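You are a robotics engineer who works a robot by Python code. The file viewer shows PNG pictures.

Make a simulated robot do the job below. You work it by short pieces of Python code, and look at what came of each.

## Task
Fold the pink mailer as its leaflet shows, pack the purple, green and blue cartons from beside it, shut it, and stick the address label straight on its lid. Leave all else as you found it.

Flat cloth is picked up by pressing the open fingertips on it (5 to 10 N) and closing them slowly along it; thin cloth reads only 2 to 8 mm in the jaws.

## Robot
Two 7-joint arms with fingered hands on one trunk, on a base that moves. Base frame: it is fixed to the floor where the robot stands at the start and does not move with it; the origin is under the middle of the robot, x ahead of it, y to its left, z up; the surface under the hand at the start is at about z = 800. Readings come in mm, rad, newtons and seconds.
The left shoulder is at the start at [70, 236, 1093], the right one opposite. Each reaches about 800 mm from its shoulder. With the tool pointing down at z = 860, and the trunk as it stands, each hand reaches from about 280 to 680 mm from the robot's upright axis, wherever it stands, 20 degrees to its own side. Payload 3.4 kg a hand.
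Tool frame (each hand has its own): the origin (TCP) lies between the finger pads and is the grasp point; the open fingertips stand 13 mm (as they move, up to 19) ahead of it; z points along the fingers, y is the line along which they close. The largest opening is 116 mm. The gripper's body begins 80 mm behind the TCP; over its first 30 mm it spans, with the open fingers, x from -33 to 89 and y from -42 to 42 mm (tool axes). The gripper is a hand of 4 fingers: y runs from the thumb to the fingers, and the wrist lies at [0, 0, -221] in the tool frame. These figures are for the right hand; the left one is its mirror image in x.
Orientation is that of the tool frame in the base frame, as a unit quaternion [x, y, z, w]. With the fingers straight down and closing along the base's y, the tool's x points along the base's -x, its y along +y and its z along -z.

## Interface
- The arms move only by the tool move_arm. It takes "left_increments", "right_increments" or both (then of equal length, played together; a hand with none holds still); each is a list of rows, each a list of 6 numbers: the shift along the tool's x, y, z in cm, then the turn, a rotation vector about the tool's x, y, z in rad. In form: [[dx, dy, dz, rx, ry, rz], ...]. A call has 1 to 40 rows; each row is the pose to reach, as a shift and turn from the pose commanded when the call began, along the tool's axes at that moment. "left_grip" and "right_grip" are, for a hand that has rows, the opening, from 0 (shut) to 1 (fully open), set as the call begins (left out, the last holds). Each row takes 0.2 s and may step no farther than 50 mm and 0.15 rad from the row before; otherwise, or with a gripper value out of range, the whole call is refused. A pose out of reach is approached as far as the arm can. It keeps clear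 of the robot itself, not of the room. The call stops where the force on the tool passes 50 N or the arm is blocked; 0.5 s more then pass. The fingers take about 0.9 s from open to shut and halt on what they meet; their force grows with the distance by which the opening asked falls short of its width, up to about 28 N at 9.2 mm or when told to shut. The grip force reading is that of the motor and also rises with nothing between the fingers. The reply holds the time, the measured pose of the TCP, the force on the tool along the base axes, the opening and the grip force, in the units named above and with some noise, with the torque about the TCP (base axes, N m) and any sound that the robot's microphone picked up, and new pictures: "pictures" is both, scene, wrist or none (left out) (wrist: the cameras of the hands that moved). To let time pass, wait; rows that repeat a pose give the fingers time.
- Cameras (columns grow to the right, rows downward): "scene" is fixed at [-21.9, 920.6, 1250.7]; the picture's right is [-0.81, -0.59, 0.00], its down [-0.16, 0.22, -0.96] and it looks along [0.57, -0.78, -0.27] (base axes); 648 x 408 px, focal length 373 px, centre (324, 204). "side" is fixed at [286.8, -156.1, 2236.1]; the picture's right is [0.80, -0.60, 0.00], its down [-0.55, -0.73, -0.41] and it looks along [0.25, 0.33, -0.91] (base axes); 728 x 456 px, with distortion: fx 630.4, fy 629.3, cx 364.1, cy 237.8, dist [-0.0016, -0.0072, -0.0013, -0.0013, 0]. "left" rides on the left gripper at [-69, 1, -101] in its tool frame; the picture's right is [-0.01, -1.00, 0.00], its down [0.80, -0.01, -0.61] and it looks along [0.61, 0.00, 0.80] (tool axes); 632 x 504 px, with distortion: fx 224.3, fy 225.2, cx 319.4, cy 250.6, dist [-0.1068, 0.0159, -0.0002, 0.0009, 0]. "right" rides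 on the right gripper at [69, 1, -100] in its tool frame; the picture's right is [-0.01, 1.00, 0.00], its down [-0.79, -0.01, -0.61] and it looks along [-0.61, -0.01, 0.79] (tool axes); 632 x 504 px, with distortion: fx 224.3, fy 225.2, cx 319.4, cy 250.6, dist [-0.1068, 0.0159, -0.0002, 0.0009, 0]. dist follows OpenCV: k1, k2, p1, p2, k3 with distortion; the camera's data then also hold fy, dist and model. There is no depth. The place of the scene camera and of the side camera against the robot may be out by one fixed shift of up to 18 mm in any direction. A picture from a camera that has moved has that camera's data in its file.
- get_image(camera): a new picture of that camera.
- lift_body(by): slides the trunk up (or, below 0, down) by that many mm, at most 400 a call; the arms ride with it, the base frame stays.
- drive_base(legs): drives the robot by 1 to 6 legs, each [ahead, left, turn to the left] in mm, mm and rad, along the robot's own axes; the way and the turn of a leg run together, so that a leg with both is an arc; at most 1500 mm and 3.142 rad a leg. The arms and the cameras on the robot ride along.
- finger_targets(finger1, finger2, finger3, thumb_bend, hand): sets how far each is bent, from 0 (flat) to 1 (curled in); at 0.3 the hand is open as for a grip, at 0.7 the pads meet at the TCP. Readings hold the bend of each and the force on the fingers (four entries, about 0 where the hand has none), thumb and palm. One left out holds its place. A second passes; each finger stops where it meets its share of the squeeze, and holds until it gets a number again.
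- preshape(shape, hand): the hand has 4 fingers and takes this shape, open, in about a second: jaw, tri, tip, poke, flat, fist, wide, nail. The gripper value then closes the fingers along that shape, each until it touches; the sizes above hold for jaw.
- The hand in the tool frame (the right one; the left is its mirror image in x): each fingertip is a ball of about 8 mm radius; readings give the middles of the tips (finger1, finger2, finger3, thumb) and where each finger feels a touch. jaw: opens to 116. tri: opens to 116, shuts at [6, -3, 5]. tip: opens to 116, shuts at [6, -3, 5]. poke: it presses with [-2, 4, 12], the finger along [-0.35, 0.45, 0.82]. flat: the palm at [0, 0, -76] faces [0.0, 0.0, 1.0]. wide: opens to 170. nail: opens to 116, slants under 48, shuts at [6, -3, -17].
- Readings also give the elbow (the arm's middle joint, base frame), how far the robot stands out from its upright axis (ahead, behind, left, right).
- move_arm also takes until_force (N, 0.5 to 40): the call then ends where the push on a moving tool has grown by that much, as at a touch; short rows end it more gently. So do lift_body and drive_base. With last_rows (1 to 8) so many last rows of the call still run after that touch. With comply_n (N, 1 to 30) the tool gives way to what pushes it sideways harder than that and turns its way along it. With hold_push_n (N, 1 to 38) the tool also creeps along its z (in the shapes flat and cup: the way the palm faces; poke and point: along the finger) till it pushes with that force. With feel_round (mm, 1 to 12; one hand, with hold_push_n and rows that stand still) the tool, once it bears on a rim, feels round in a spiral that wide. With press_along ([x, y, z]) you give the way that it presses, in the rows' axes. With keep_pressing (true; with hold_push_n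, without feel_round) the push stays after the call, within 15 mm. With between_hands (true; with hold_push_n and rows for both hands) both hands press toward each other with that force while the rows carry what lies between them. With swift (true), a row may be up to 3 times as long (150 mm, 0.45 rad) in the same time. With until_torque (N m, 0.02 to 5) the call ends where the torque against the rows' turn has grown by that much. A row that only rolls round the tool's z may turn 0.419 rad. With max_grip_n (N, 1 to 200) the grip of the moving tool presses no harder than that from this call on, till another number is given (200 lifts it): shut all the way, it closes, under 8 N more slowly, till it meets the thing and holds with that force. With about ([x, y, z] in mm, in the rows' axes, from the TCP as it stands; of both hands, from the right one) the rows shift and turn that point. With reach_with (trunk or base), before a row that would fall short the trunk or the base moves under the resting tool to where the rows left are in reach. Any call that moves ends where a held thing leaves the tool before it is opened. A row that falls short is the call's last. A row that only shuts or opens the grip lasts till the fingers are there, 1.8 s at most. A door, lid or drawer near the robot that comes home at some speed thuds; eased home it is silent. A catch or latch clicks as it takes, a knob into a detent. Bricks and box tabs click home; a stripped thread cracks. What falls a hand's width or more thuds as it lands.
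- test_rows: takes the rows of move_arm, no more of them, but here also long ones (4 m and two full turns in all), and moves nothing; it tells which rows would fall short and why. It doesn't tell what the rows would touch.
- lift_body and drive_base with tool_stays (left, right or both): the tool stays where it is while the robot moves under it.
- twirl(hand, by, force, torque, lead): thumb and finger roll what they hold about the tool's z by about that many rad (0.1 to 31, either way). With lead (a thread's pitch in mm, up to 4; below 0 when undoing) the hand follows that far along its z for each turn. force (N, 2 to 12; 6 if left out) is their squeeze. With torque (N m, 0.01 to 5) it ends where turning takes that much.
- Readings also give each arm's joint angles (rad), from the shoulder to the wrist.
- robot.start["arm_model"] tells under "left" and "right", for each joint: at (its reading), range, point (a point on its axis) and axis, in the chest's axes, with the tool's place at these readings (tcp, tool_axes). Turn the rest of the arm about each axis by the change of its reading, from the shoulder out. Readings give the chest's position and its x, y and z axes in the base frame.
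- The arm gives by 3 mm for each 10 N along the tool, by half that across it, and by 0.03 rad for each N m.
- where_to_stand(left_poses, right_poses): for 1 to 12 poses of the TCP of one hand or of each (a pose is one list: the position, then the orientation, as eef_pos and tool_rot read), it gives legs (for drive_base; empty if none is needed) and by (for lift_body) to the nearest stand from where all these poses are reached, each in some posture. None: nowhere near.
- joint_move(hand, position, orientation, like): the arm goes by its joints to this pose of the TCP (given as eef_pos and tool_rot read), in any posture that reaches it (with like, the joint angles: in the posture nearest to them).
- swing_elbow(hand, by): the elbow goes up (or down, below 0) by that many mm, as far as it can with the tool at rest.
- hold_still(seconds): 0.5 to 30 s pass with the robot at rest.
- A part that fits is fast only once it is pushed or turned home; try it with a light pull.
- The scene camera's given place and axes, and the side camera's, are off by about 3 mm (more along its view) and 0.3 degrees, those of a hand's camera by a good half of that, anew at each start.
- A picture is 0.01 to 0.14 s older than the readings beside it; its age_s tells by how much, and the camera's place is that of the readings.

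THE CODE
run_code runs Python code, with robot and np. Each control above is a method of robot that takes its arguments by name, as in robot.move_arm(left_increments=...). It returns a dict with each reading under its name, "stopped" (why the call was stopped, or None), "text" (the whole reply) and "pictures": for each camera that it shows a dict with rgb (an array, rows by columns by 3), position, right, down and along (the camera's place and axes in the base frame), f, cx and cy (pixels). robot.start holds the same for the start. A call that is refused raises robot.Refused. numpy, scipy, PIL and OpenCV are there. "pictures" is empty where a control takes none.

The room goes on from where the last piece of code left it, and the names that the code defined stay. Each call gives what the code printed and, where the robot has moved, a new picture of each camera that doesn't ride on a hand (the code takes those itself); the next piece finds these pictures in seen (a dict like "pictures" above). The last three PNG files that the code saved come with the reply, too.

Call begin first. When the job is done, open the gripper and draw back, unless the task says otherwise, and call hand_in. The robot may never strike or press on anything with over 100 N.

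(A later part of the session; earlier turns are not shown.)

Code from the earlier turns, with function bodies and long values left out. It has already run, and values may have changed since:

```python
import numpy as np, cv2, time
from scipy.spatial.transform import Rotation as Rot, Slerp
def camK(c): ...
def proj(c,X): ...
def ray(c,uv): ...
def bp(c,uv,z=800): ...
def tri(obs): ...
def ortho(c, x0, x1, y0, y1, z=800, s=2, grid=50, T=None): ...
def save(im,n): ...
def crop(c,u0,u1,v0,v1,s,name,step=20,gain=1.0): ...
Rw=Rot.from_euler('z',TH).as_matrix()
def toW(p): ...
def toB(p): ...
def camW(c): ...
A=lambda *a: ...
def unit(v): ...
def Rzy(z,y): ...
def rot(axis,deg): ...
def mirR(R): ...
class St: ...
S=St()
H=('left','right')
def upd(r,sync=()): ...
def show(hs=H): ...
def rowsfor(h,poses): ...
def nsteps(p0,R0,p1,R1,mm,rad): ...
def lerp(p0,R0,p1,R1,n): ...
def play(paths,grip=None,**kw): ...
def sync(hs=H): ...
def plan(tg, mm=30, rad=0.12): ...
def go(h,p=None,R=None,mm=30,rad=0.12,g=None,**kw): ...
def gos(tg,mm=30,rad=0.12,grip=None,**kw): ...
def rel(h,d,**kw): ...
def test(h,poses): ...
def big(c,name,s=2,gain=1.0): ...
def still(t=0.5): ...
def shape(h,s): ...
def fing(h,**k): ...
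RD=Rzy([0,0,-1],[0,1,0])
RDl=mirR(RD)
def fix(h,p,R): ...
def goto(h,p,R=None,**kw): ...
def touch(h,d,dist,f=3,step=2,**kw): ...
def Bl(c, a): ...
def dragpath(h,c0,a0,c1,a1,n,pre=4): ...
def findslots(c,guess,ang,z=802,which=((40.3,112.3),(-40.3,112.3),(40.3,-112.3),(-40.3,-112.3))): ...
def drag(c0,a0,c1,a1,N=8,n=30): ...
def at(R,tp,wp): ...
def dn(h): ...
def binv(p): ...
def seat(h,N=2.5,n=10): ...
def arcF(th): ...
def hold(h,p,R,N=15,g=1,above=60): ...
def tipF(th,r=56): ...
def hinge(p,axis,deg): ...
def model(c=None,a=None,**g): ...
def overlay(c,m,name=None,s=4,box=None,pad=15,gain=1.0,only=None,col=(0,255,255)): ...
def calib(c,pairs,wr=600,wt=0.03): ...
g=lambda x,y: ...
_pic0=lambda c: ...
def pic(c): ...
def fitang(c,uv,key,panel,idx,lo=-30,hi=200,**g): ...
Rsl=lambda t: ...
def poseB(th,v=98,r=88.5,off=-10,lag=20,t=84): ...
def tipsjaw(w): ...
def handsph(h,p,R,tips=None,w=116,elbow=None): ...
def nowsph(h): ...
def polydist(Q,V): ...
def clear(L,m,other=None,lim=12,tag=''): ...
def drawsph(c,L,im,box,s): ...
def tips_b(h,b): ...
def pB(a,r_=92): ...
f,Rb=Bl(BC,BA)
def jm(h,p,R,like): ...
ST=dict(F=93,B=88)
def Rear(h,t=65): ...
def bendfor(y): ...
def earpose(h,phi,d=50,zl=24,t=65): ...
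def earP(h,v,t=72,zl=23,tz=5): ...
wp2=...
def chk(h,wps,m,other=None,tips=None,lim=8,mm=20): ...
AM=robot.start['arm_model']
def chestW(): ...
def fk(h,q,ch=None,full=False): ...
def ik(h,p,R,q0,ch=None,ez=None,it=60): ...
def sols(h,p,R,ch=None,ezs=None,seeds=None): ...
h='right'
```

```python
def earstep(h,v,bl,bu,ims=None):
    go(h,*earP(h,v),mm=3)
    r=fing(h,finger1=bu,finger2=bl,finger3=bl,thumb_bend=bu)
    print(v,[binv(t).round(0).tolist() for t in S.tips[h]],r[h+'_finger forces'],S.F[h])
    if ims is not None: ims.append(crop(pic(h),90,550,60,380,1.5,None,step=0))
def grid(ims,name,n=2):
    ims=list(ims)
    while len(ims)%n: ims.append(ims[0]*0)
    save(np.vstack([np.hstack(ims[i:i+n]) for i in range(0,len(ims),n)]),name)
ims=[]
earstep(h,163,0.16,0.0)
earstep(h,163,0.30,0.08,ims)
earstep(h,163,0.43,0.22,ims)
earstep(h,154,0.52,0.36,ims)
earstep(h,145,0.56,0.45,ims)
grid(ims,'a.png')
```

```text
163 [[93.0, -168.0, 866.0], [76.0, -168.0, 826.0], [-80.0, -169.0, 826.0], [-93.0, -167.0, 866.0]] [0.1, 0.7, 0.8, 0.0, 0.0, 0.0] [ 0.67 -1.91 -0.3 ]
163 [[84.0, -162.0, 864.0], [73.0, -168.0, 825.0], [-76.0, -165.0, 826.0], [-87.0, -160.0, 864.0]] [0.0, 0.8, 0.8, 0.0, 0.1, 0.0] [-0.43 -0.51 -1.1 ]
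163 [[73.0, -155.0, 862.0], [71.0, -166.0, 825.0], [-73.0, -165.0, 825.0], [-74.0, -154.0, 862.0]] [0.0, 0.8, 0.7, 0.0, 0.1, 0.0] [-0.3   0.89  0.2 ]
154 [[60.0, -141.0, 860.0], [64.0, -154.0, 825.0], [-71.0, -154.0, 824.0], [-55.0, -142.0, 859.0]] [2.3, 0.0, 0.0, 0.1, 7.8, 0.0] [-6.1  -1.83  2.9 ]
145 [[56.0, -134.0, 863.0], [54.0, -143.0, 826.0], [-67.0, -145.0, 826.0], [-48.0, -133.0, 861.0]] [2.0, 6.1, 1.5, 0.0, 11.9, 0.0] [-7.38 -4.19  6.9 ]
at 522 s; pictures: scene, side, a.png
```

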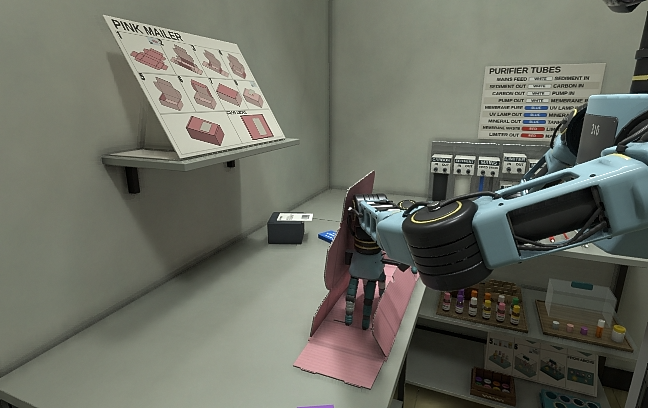

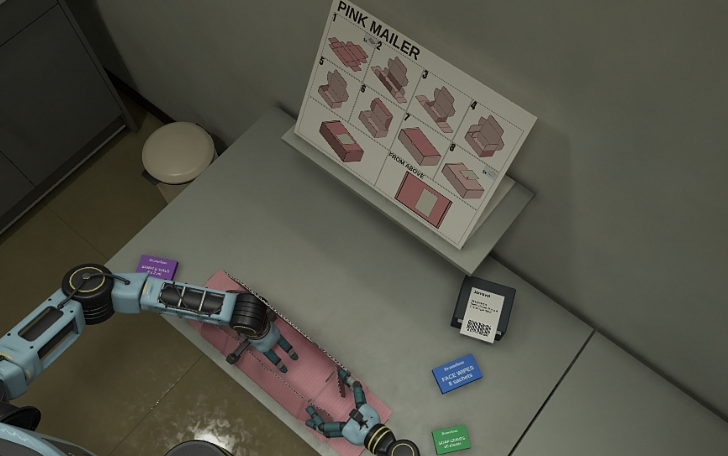

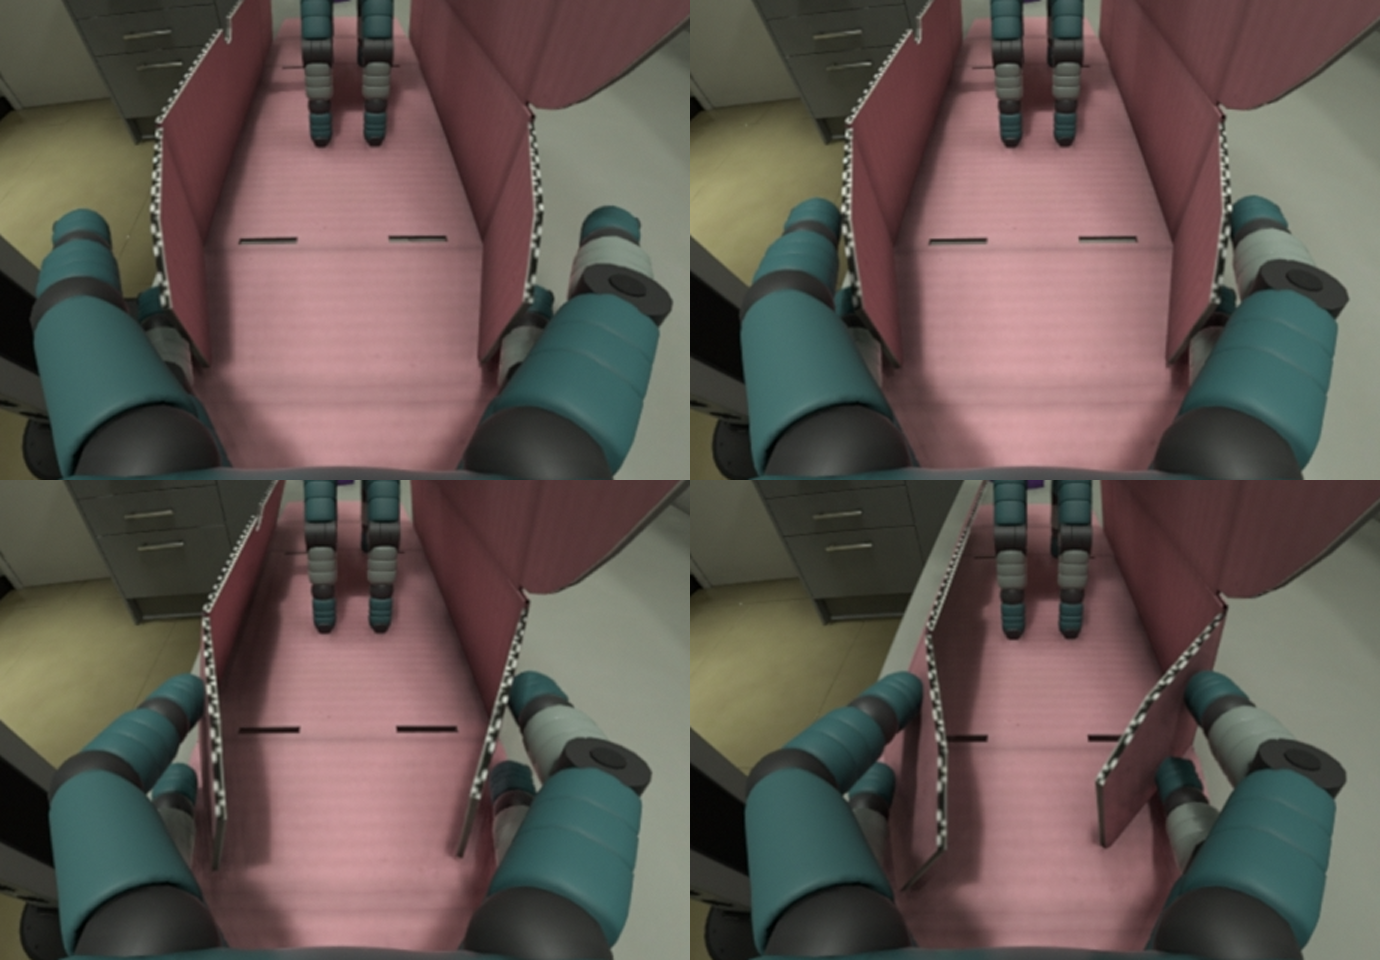

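```python
r=fing(h,finger1=0.3,finger2=0.3,finger3=0.25,thumb_bend=0.3)
go(h,*earP(h,160),mm=4)
r=fing(h,finger1=0.0,finger2=0.1,finger3=0.0,thumb_bend=0.0); r=still(1)
print([binv(t).round(0).tolist() for t in S.tips[h]],r[h+'_finger forces'],S.F[h]); show()
overlay(pic(h),model(F=95,B=90,eBr=20),'a.png',2,(0,632,0,504)); overlay(pic('scene'),model(F=95,B=90),'b.png',4,(270,470,150,400))
```

```text
STOPPED: stopped in row 4 (right hand): the held thing left the tool; the commanded pose is now the measured one
[[92.0, -162.0, 865.0], [84.0, -169.0, 828.0], [-91.0, -174.0, 830.0], [-93.0, -162.0, 866.0]] [0.0, 0.0, 0.0, 0.1, 0.0, 0.1] [-1.03 -0.88 -0.2 ]
left p [383.7  44.8 813.7] err [ 0.5 -1.9  1.5] z [ 0. -0. -1.] y [-0.01 -1.    0.  ] F [ 1.1  1.1 26.7] w 115.0 ff [7.8, 5.0, 6.4, 0.0, 6.9, 0.0]
    q [ 1.15  0.32 -1.49  1.39  1.19 -1.44 -0.51] elb [ 214.  297. 1081.] bend [0.3, 0.3, 0.3, 0.31] t 527.5
right p [ 379.4 -160.4  844.1] err [-0.   0.3 -0.2] z [ 0.01  0.95 -0.31] y [ 1.   -0.01 -0.  ] F [-1.  -0.9 -0.2] w 169.6 ff [0.0, 0.0, 0.0, 0.1, 0.0, 0.1]
    q [ 0.34  0.53 -0.29  1.2   1.86 -1.48 -0.09] elb [  76. -369.  973.] bend [0.0, 0.1, 0.01, 0.0] t 527.5
at 528 s; pictures: scene, side, a.png, b.png
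```

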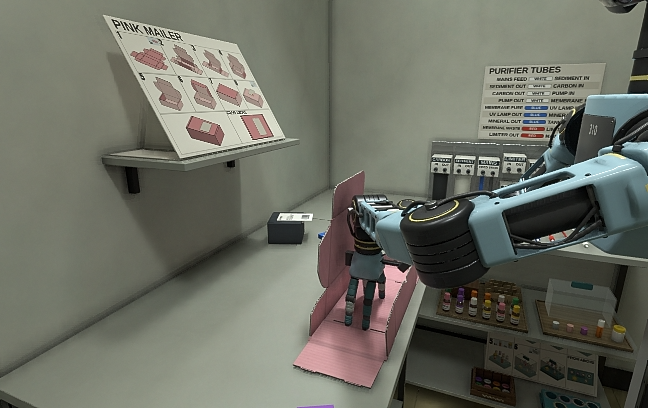

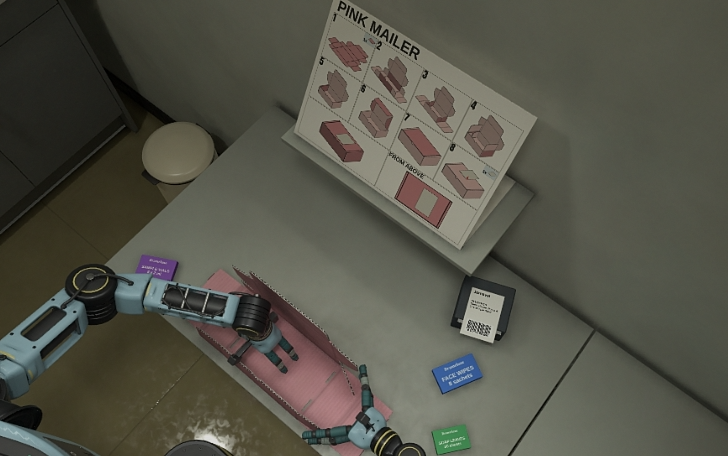

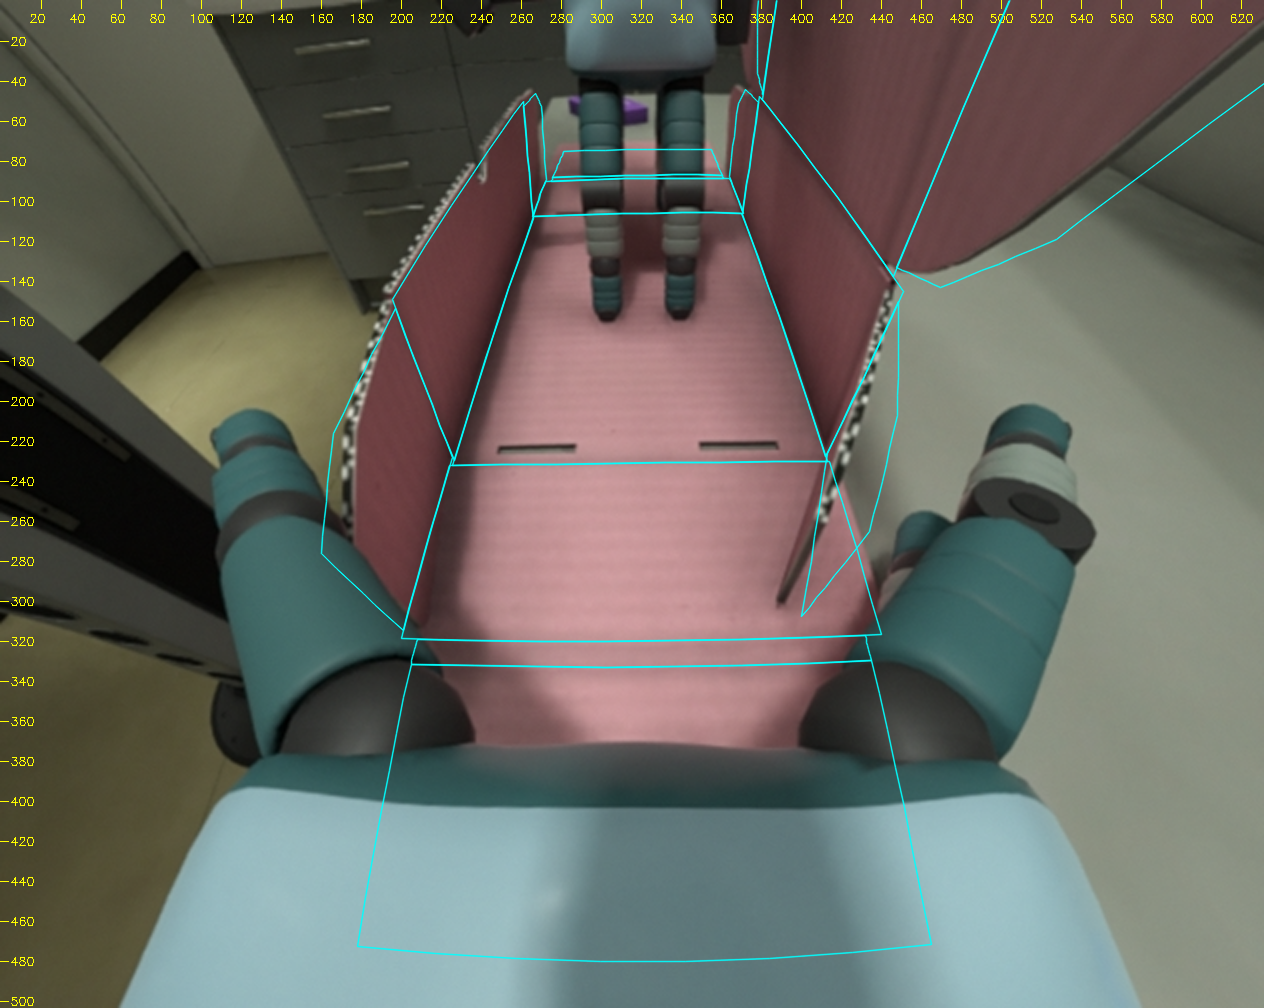

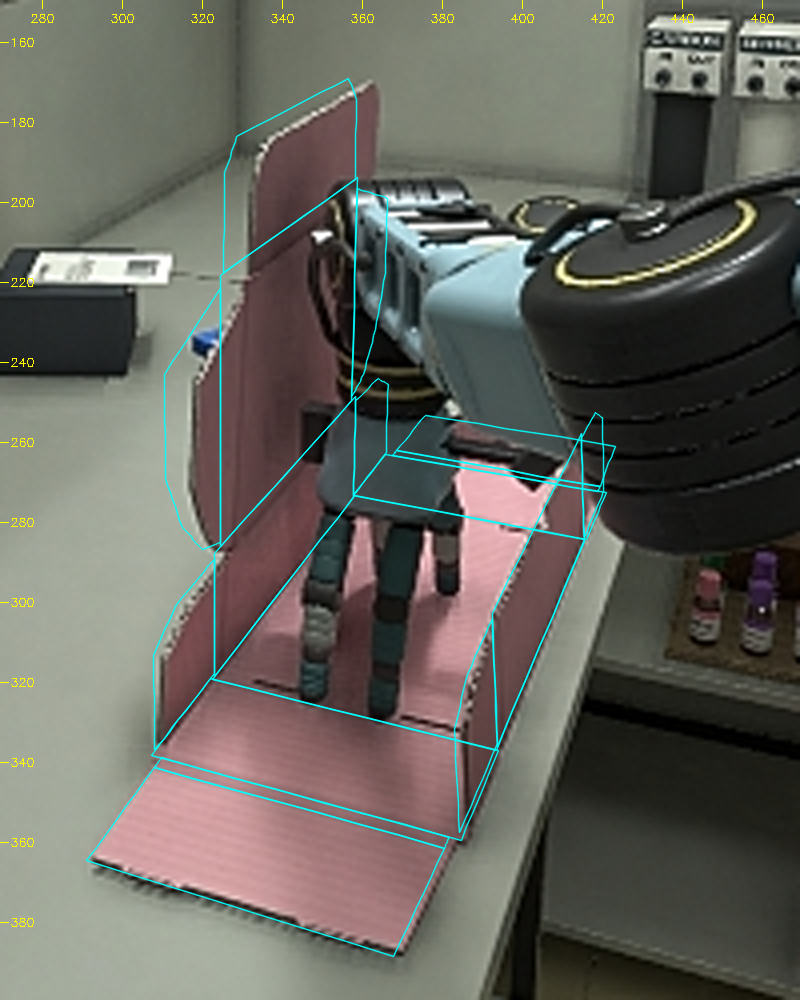

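```python
def earstep2(h,v,bl,ims=None,zl=17):
    go(h,*earP(h,v,zl=zl),mm=3)
    for k in range(2):
        r=fing(h,finger2=bl,finger3=bl)
        if min(r[h+'_bend'][1:3])>bl-0.04 or max(r[h+'_finger forces'])>4: break
    print(v,bl,[binv(t).round(0).tolist() for t in S.tips[h][1:3]],r[h+'_finger forces'],S.F[h])
    if ims is not None: ims.append(crop(pic(h),90,550,60,380,1.5,None,step=0))
    return max(r[h+'_finger forces'])<5
sync(h); goto(h,*earP(h,167,zl=17),mm=3)
ims=[]
for v,b in ((167,0.2),(170,0.32),(168,0.42),(162,0.49)):
    if not earstep2(h,v,b,ims): break
grid(ims,'a.png')
```

```text
167 0.2 [[76.0, -172.0, 818.0], [-76.0, -171.0, 818.0]] [0.0, 0.0, 0.2, 0.0, 0.0, 0.0] [-0.07 -0.29  0.3 ]
170 0.32 [[61.0, -171.0, 817.0], [-69.0, -172.0, 817.0]] [0.0, 0.0, 0.5, 0.0, 0.1, 0.1] [-1.02 -0.37  0.9 ]
168 0.42 [[42.0, -168.0, 816.0], [-48.0, -169.0, 817.0]] [0.0, 1.2, 1.8, 0.0, 0.0, 0.0] [ 0.32 -0.39  0.2 ]
162 0.49 [[35.0, -163.0, 817.0], [-39.0, -162.0, 816.0]] [0.0, 1.3, 1.4, 0.1, 0.0, 0.0] [ 0.05 -0.63  0.4 ]
at 542 s; pictures: scene, side, a.png
```

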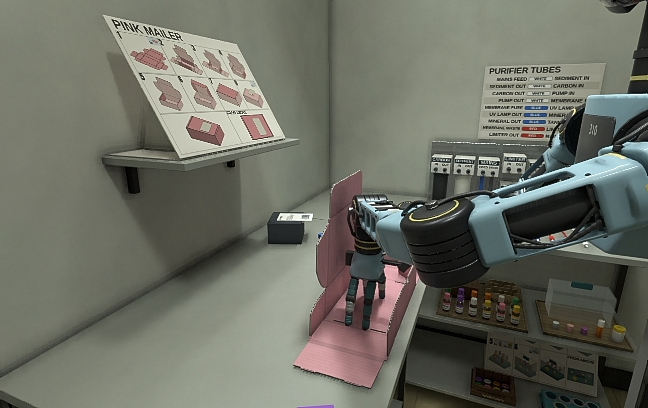

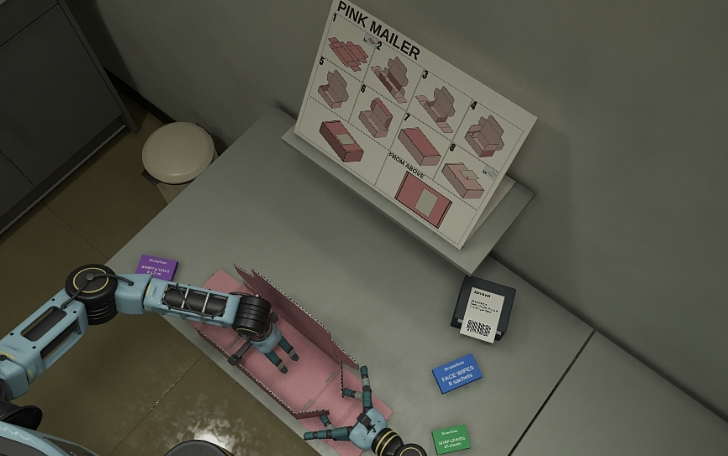

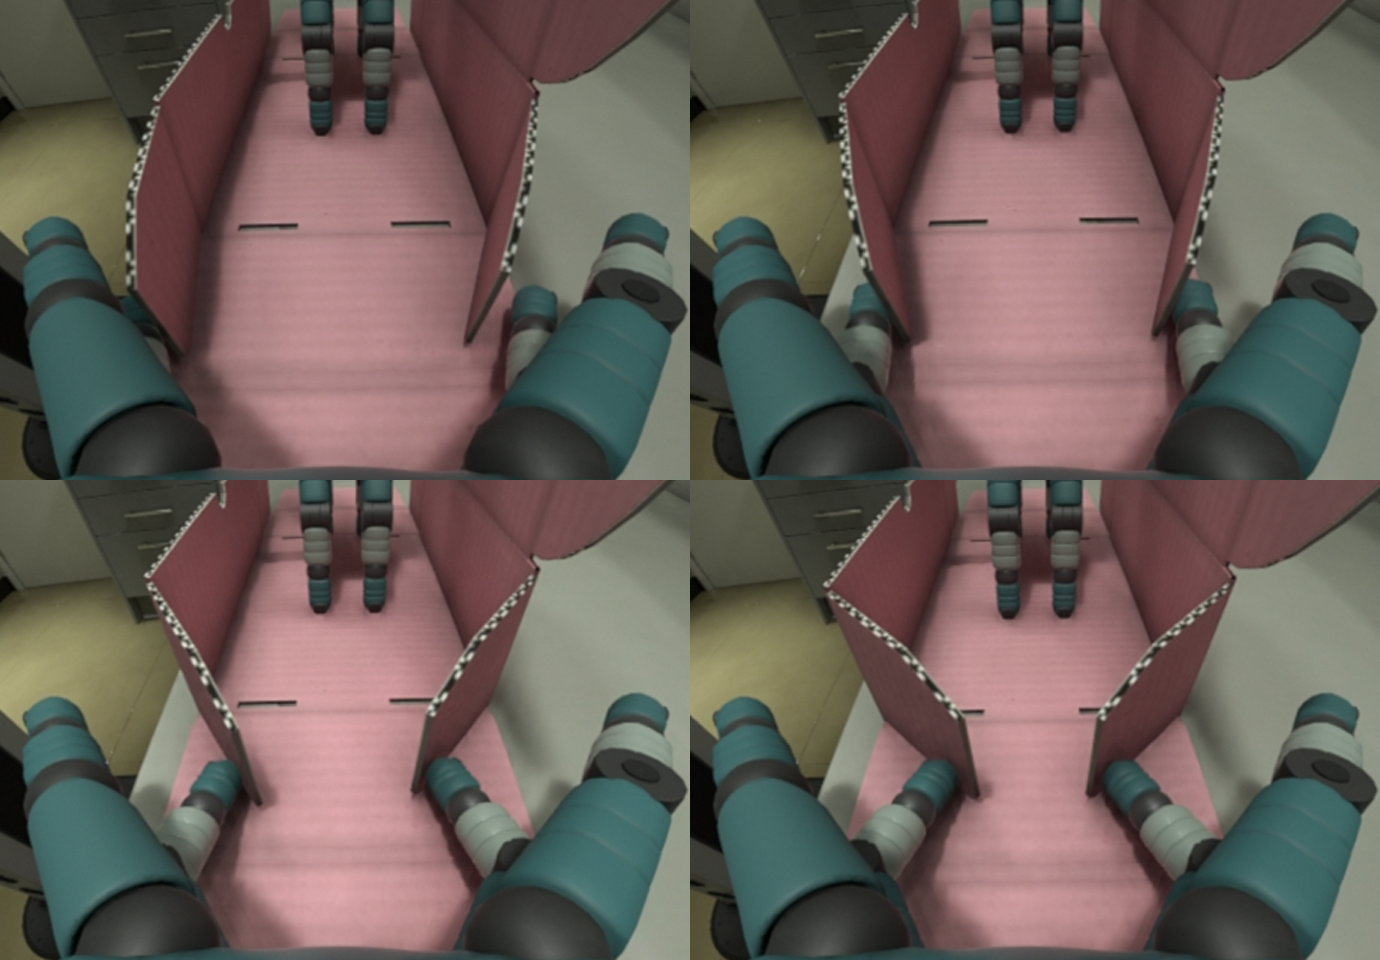

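```python
ims=[]
for v,b in ((152,0.54),(143,0.57)):
    if not earstep2(h,v,b): break
r=fing(h,finger1=0.58,thumb_bend=0.58); r=fing(h,finger1=0.58,thumb_bend=0.58)
print([binv(t).round(0).tolist() for t in S.tips[h]],r[h+'_finger forces'])
ims.append(crop(pic(h),90,550,60,380,1.5,None,step=0))
for v in (130,118,106):
    go(h,*earP(h,v,zl=17),mm=3); r=still(0.6); print(v,[binv(t).round(0).tolist() for t in S.tips[h]],r[h+'_finger forces'],S.F[h])
    if v!=130: ims.append(crop(pic(h),90,550,60,380,1.5,None,step=0))
    if max(r[h+'_finger forces'])>6: break
go(h,*earP(h,160,zl=19),mm=4); still(0.6)
c=pic(h); ims.append(crop(c,90,550,60,380,1.5,None,step=0)); grid(ims,'a.png')
overlay(c,model(F=92,B=92,eBr=90,eFr=90),'b.png',2.5,(90,550,20,380))
```

```text
152 0.54 [[35.0, -151.0, 814.0], [-25.0, -153.0, 815.0]] [0.0, 0.8, 0.9, 0.0, 0.0, 0.0] [-0.6  -1.19  0.3 ]
143 0.57 [[26.0, -146.0, 816.0], [-31.0, -145.0, 816.0]] [0.1, 1.2, 0.9, 0.1, 0.1, 0.0] [ 0.12 -2.08  0.6 ]
[[54.0, -131.0, 849.0], [29.0, -145.0, 814.0], [-26.0, -145.0, 815.0], [-29.0, -136.0, 852.0]] [0.8, 0.0, 0.0, 0.1, 1.0, 0.0]
130 [[54.0, -118.0, 851.0], [29.0, -130.0, 815.0], [-27.0, -131.0, 816.0], [-31.0, -122.0, 852.0]] [2.5, 0.0, 0.0, 0.0, 0.7, 0.0] [-0.04 -3.18 -0.8 ]
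118 [[54.0, -107.0, 853.0], [29.0, -118.0, 816.0], [-26.0, -119.0, 818.0], [-31.0, -110.0, 854.0]] [2.1, 0.1, 0.1, 0.1, 0.8, 0.0] [-1.18 -3.62  0.7 ]
106 [[53.0, -94.0, 852.0], [29.0, -106.0, 816.0], [-27.0, -107.0, 817.0], [-29.0, -98.0, 853.0]] [1.8, 0.1, 0.0, 0.0, 0.8, 0.0] [-0.17 -2.84  0.6 ]
  STOPPED: stopped in row 7 (right hand): the held thing left the tool; the commanded pose is now the measured one
at 559 s; pictures: scene, side, a.png, b.png
```

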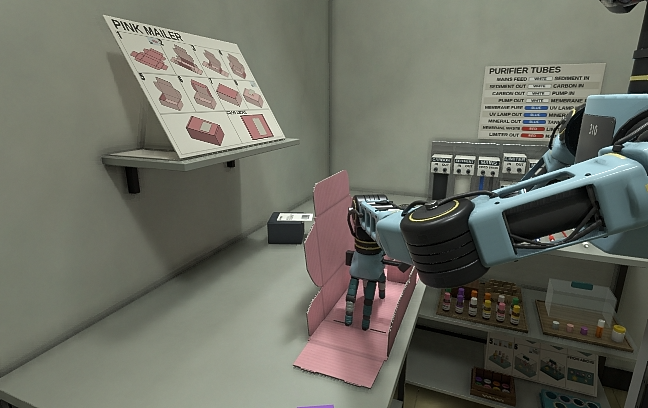

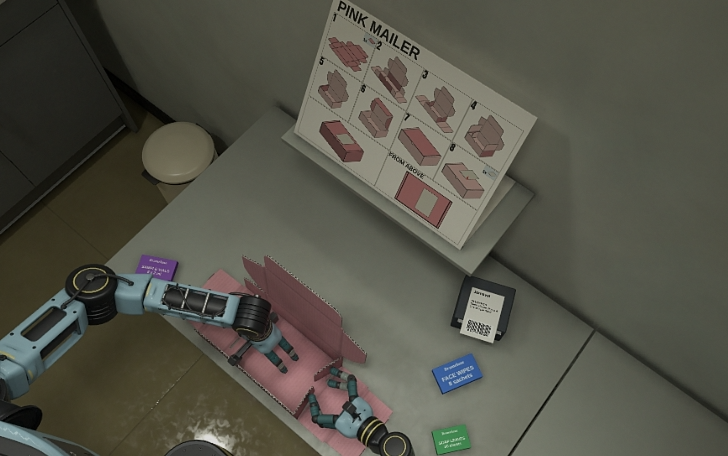

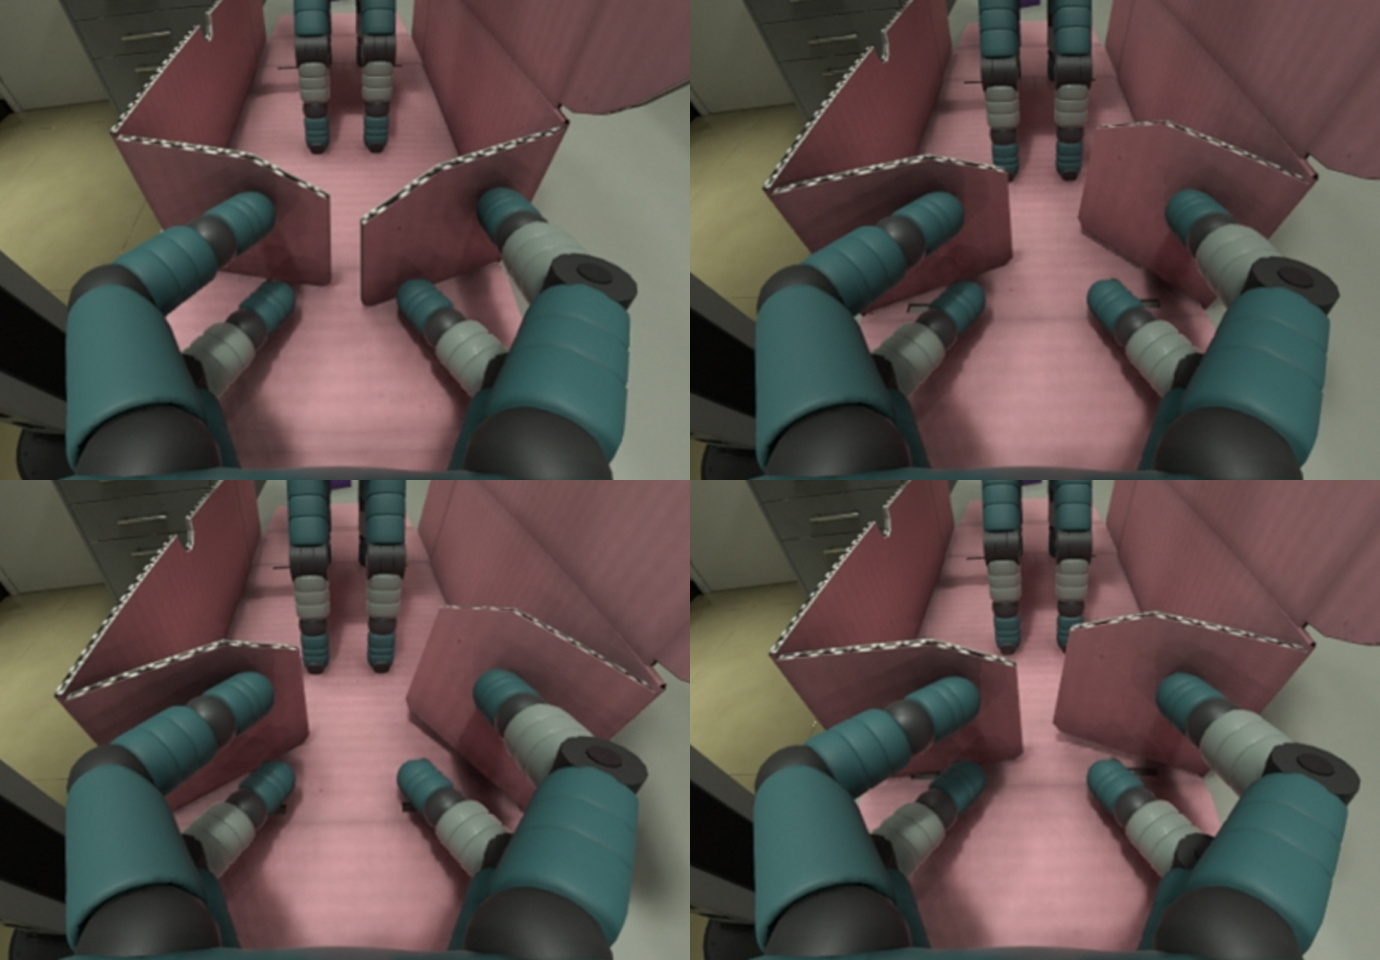

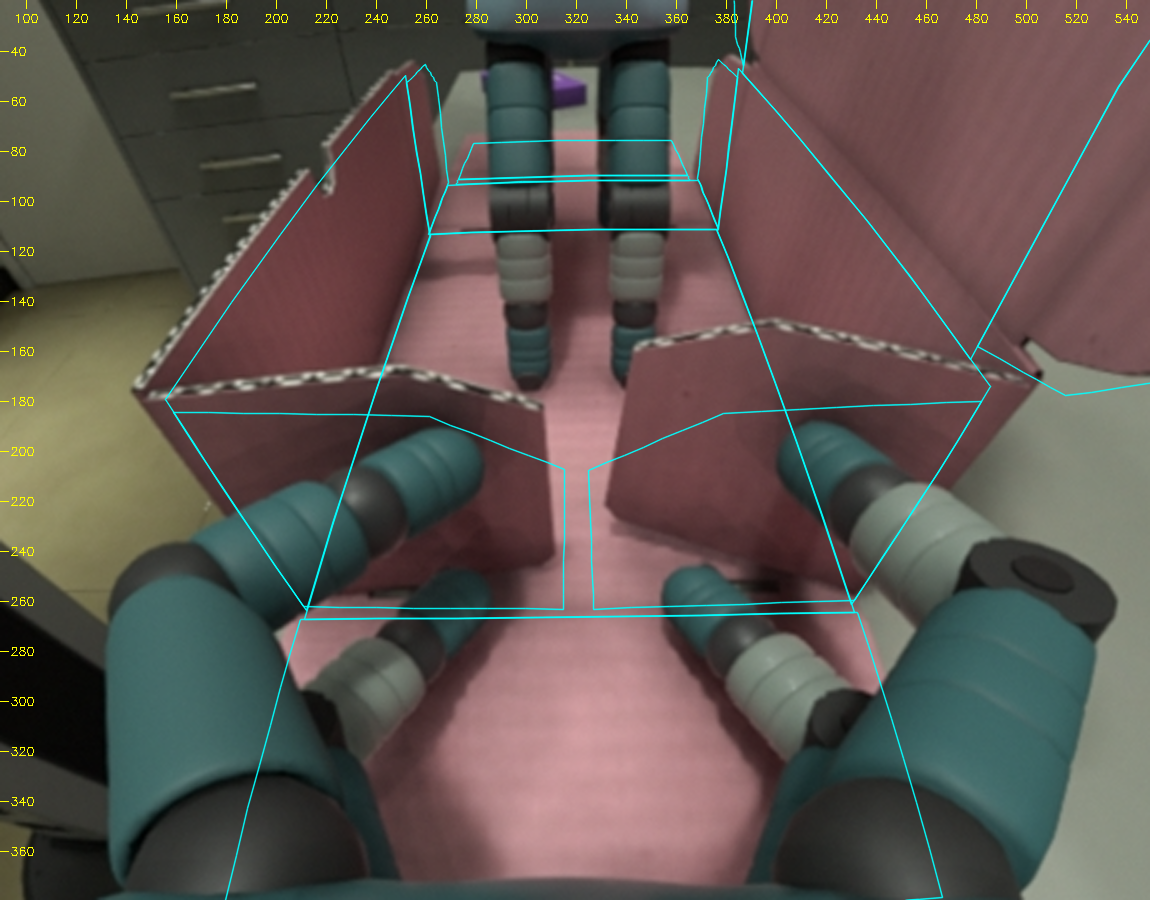

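```python
def gof(h,p,R=None,**kw):
    for k in range(3):
        r=go(h,p,R,**kw)
        if not (r.get('stopped') and 'left the tool' in r['stopped']): break
    return r
gof(h,*earP(h,170,zl=22),mm=5); still(0.6)
c=pic(h); overlay(c,model(F=90,B=86,eBr=105,eFr=90),'b.png',2.5,(90,550,20,380))
```

```text
at 562 s; pictures: scene, side, b.png
```

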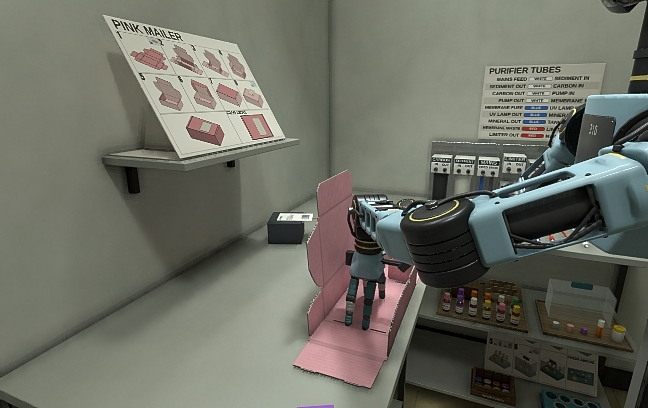

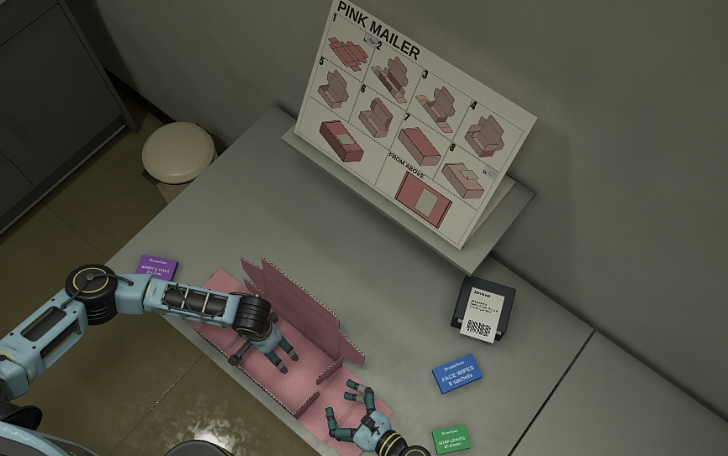

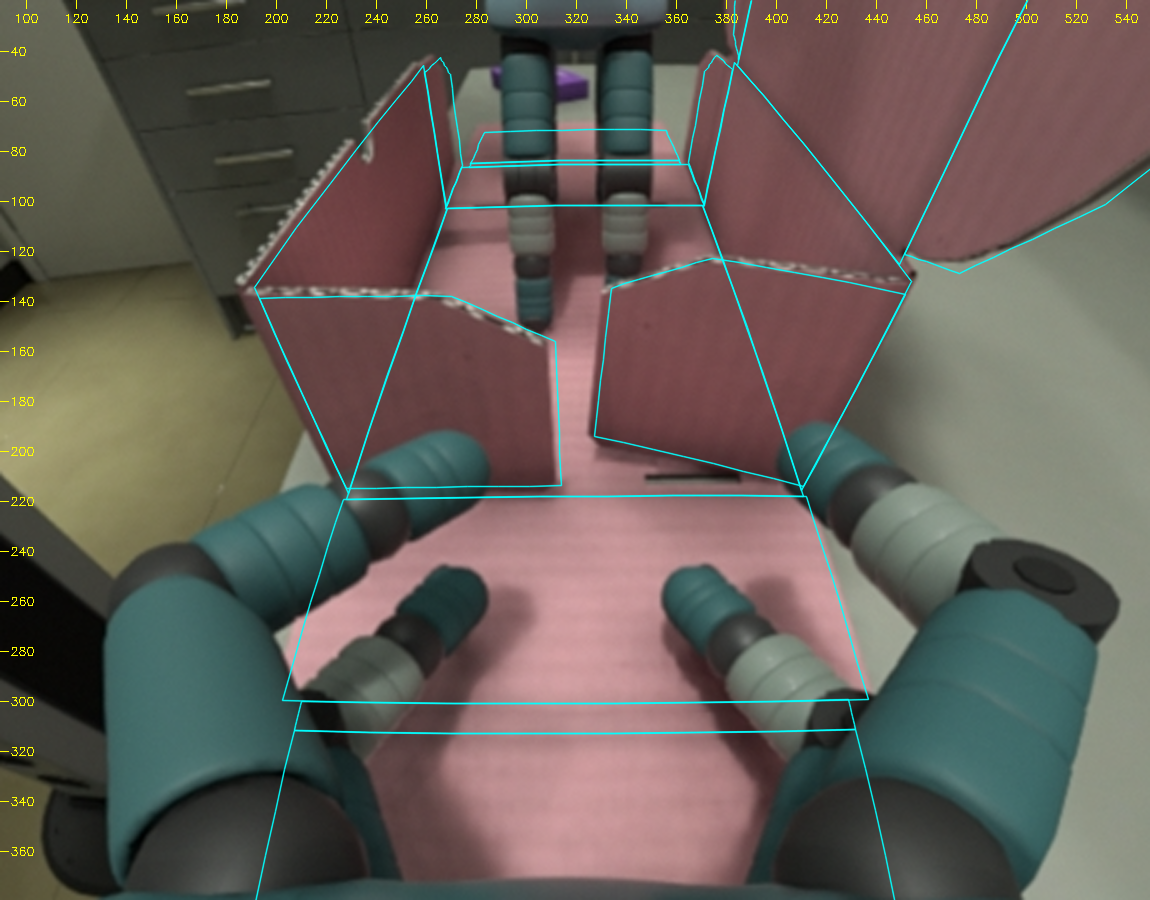

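```python
ST=dict(F=89,B=86,eFr=90,eBr=105)
sync(); rel('left',[0,0,30],mm=10); sync()
go('left',f(-15,60,930),Rb@RDl); go('left',f(-20,280,930),Rb@RDl); sync()
h='right'
wp=[earP(h,215,zl=60),(f(-5,-230,930),Rear(h,30)),(f(-10,-200,930),Rb@RD),(f(-8,-15,930),Rb@RD)]
chk(h,wp,model(**ST),tips=tips_b(h,[.3]*4)); r=test(h,wp+[(f(0,-15,830),Rb@RD)])
if 'every row' in r['text']:
    gos({h:wp[:1]}); shape(h,'jaw'); gos({h:wp[1:]},grip={h:1}); sync(h)
    goto(h,f(0,-15,838),Rb@RD,mm=15); show(h)
    go(h,f(0,-38,838),mm=2); r=still(0.6); print(r[h+'_finger forces'],[binv(t).round(0).tolist() for t in S.tips[h]])
    go(h,f(0,-15,838),mm=5)
    c=pic(h); overlay(c,model(F=89,B=86,eBr=93,eFr=90),'a.png',2,(0,632,0,504))
```

```text
OFF left [  0.7   3.5 -12.1]
chk n=34: 
every row is in reach
right fingertips at the last pose, as now bent (base frame): [[311.0, 252.0, 830.0], [352.0, 242.0, 826.0], [365.0, 187.0, 826.0], [326.0, 183.0, 835.0]]
right p [381.  -16.7 838.9] err [0.2 0.6 0.9] z [-0.  0. -1.] y [0. 1. 0.] F [ 0.2 -0.1 -0.5] w 115.8 ff [0.1, 0.0, 0.0, 0.0, 0.1, 0.1]
    q [ 1.07  0.24 -1.31  1.39  1.07 -1.6  -0.48] elb [ 213. -274. 1064.] bend [0.3, 0.3, 0.3, 0.3] t 579.0
[0.1, 0.1, 0.1, 0.1, 0.0, 0.1] [[-20.0, 29.0, 835.0], [18.0, 29.0, 836.0], [19.0, -103.0, 834.0], [-17.0, -103.0, 835.0]]
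at 584 s; pictures: scene, side, a.png
```

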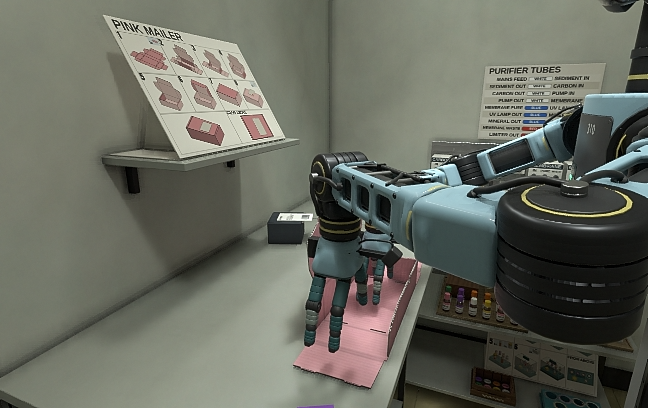

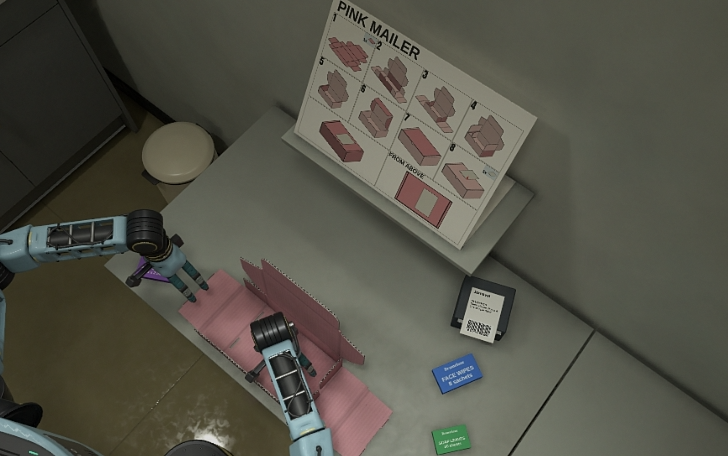

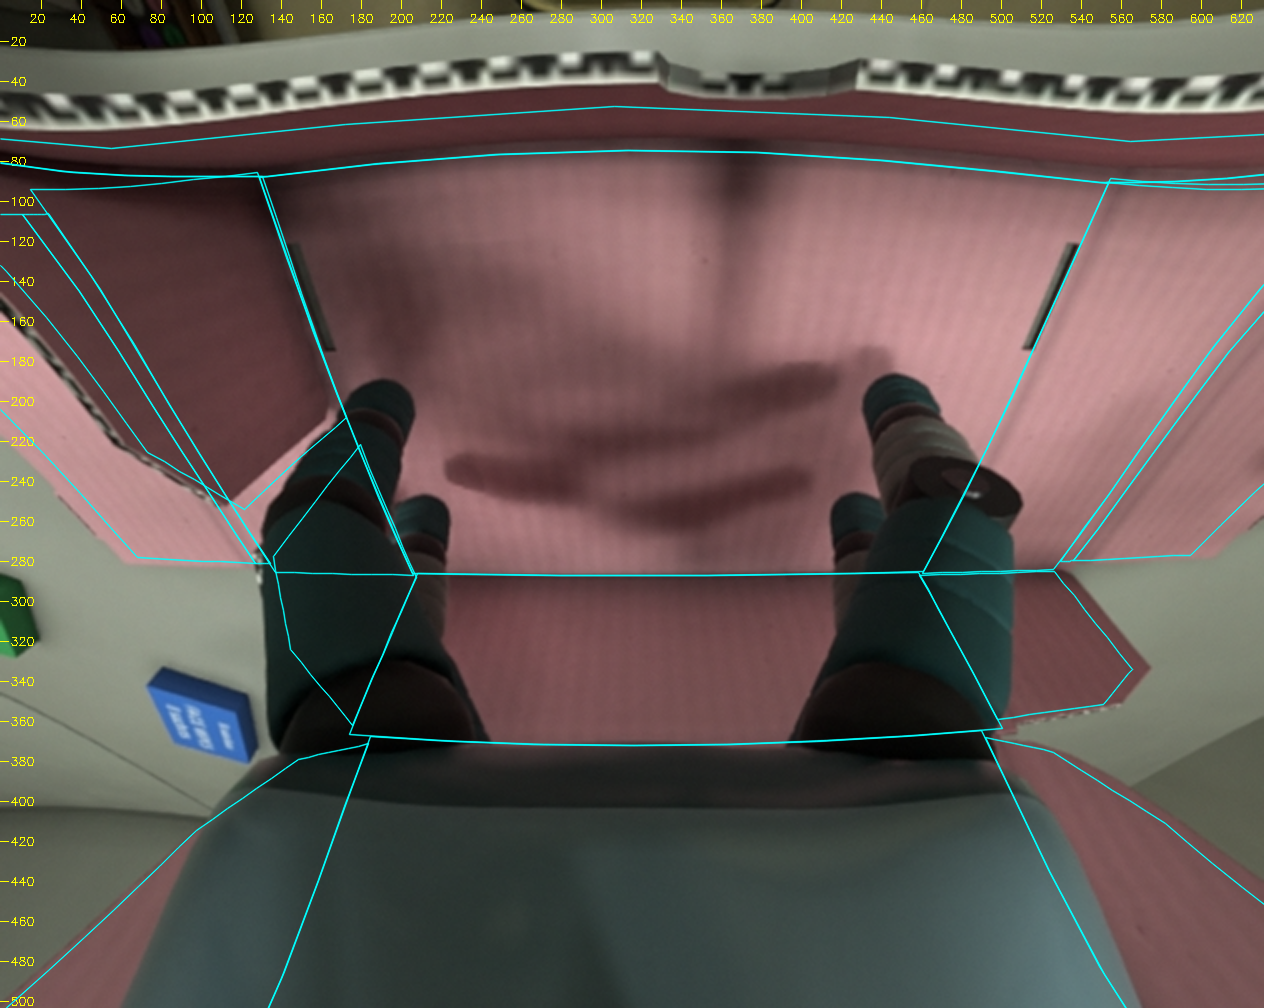

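```python
ST=dict(F=89,B=86,eFr=90,eBr=95)
hold('right',f(0,-18,820),Rb@RD,N=15,g=0.62,above=10)
h='left'
upd(robot.swing_elbow(hand=h,by=-110),sync=(h,)); show(h)
wp=[(f(0,270,895),Rear(h,35)),earP(h,225,zl=50)]
r=test(h,wp+[earP(h,190,zl=20),earP(h,105,zl=17)]); chk(h,wp,model(**ST),nowsph('right'))
if 'every row' in r['text']:
    gos({h:wp},mm=20); sync(h); r=fing(h,finger1=0,finger2=0,finger3=0,thumb_bend=0); r=fing(h,finger1=0,finger2=0,finger3=0,thumb_bend=0)
    go(h,*earP(h,190,zl=45),mm=8); sync(h); goto(h,*earP(h,188,zl=19),mm=6); show(h); print([binv(t).round(1) for t in S.tips[h]])
    overlay(pic(h),model(**ST),'a.png',2,(0,632,0,504))
```

```text
right p [382.1 -19.5 816.6] err [0. 0. 0.] z [-0.  0. -1.] y [0.01 1.   0.  ] F [ 0.8 -0.5 15.3] w 73.9 ff [4.4, 3.7, 3.7, 0.0, 3.8, 0.0]
    q [ 1.03  0.23 -1.32  1.35  1.04 -1.56 -0.5 ] elb [ 209. -274. 1058.] bend [0.45, 0.45, 0.45, 0.44] t 588.6
left p [362.  276.2 930.6] err [0. 0. 0.] z [ 0. -0. -1.] y [-0.01 -1.    0.  ] F [-0.  -0.6 -0.2] w 114.5 ff [0.0, 0.1, 0.0, 0.0, 0.0, 0.0]
    q [ 0.64  0.75 -0.47  1.85  1.   -2.01 -0.99] elb [ 114.  414. 1038.] bend [0.3, 0.3, 0.3, 0.31] t 590.1
every row is in reach
left fingertips at the last pose, as now bent (base frame): [[382.0, 332.0, 853.0], [380.0, 343.0, 817.0], [251.0, 314.0, 816.0], [253.0, 303.0, 852.0]]
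chk n=20: 
left p [382.5 184.6 836.6] err [-0.5  0.  -2. ] z [-0.01 -0.95 -0.31] y [ 1.   -0.01  0.  ] F [-0.1  0.   0.3] w 168.7 ff [0.1, 0.1, 0.1, 0.0, 0.0, 0.0]
    q [ 0.43  0.6  -0.4   1.08  1.96 -1.5  -0.19] elb [ 86. 379. 990.] bend [0.01, 0.0, 0.01, 0.05] t 601.6
[array([ 90.1, 192.1, 857.6]), array([ 91.7, 203.2, 821.2]), array([-92.7, 202.6, 822.7]), array([-93.1, 192.7, 856.9])]
at 602 s; pictures: scene, side, a.png
```

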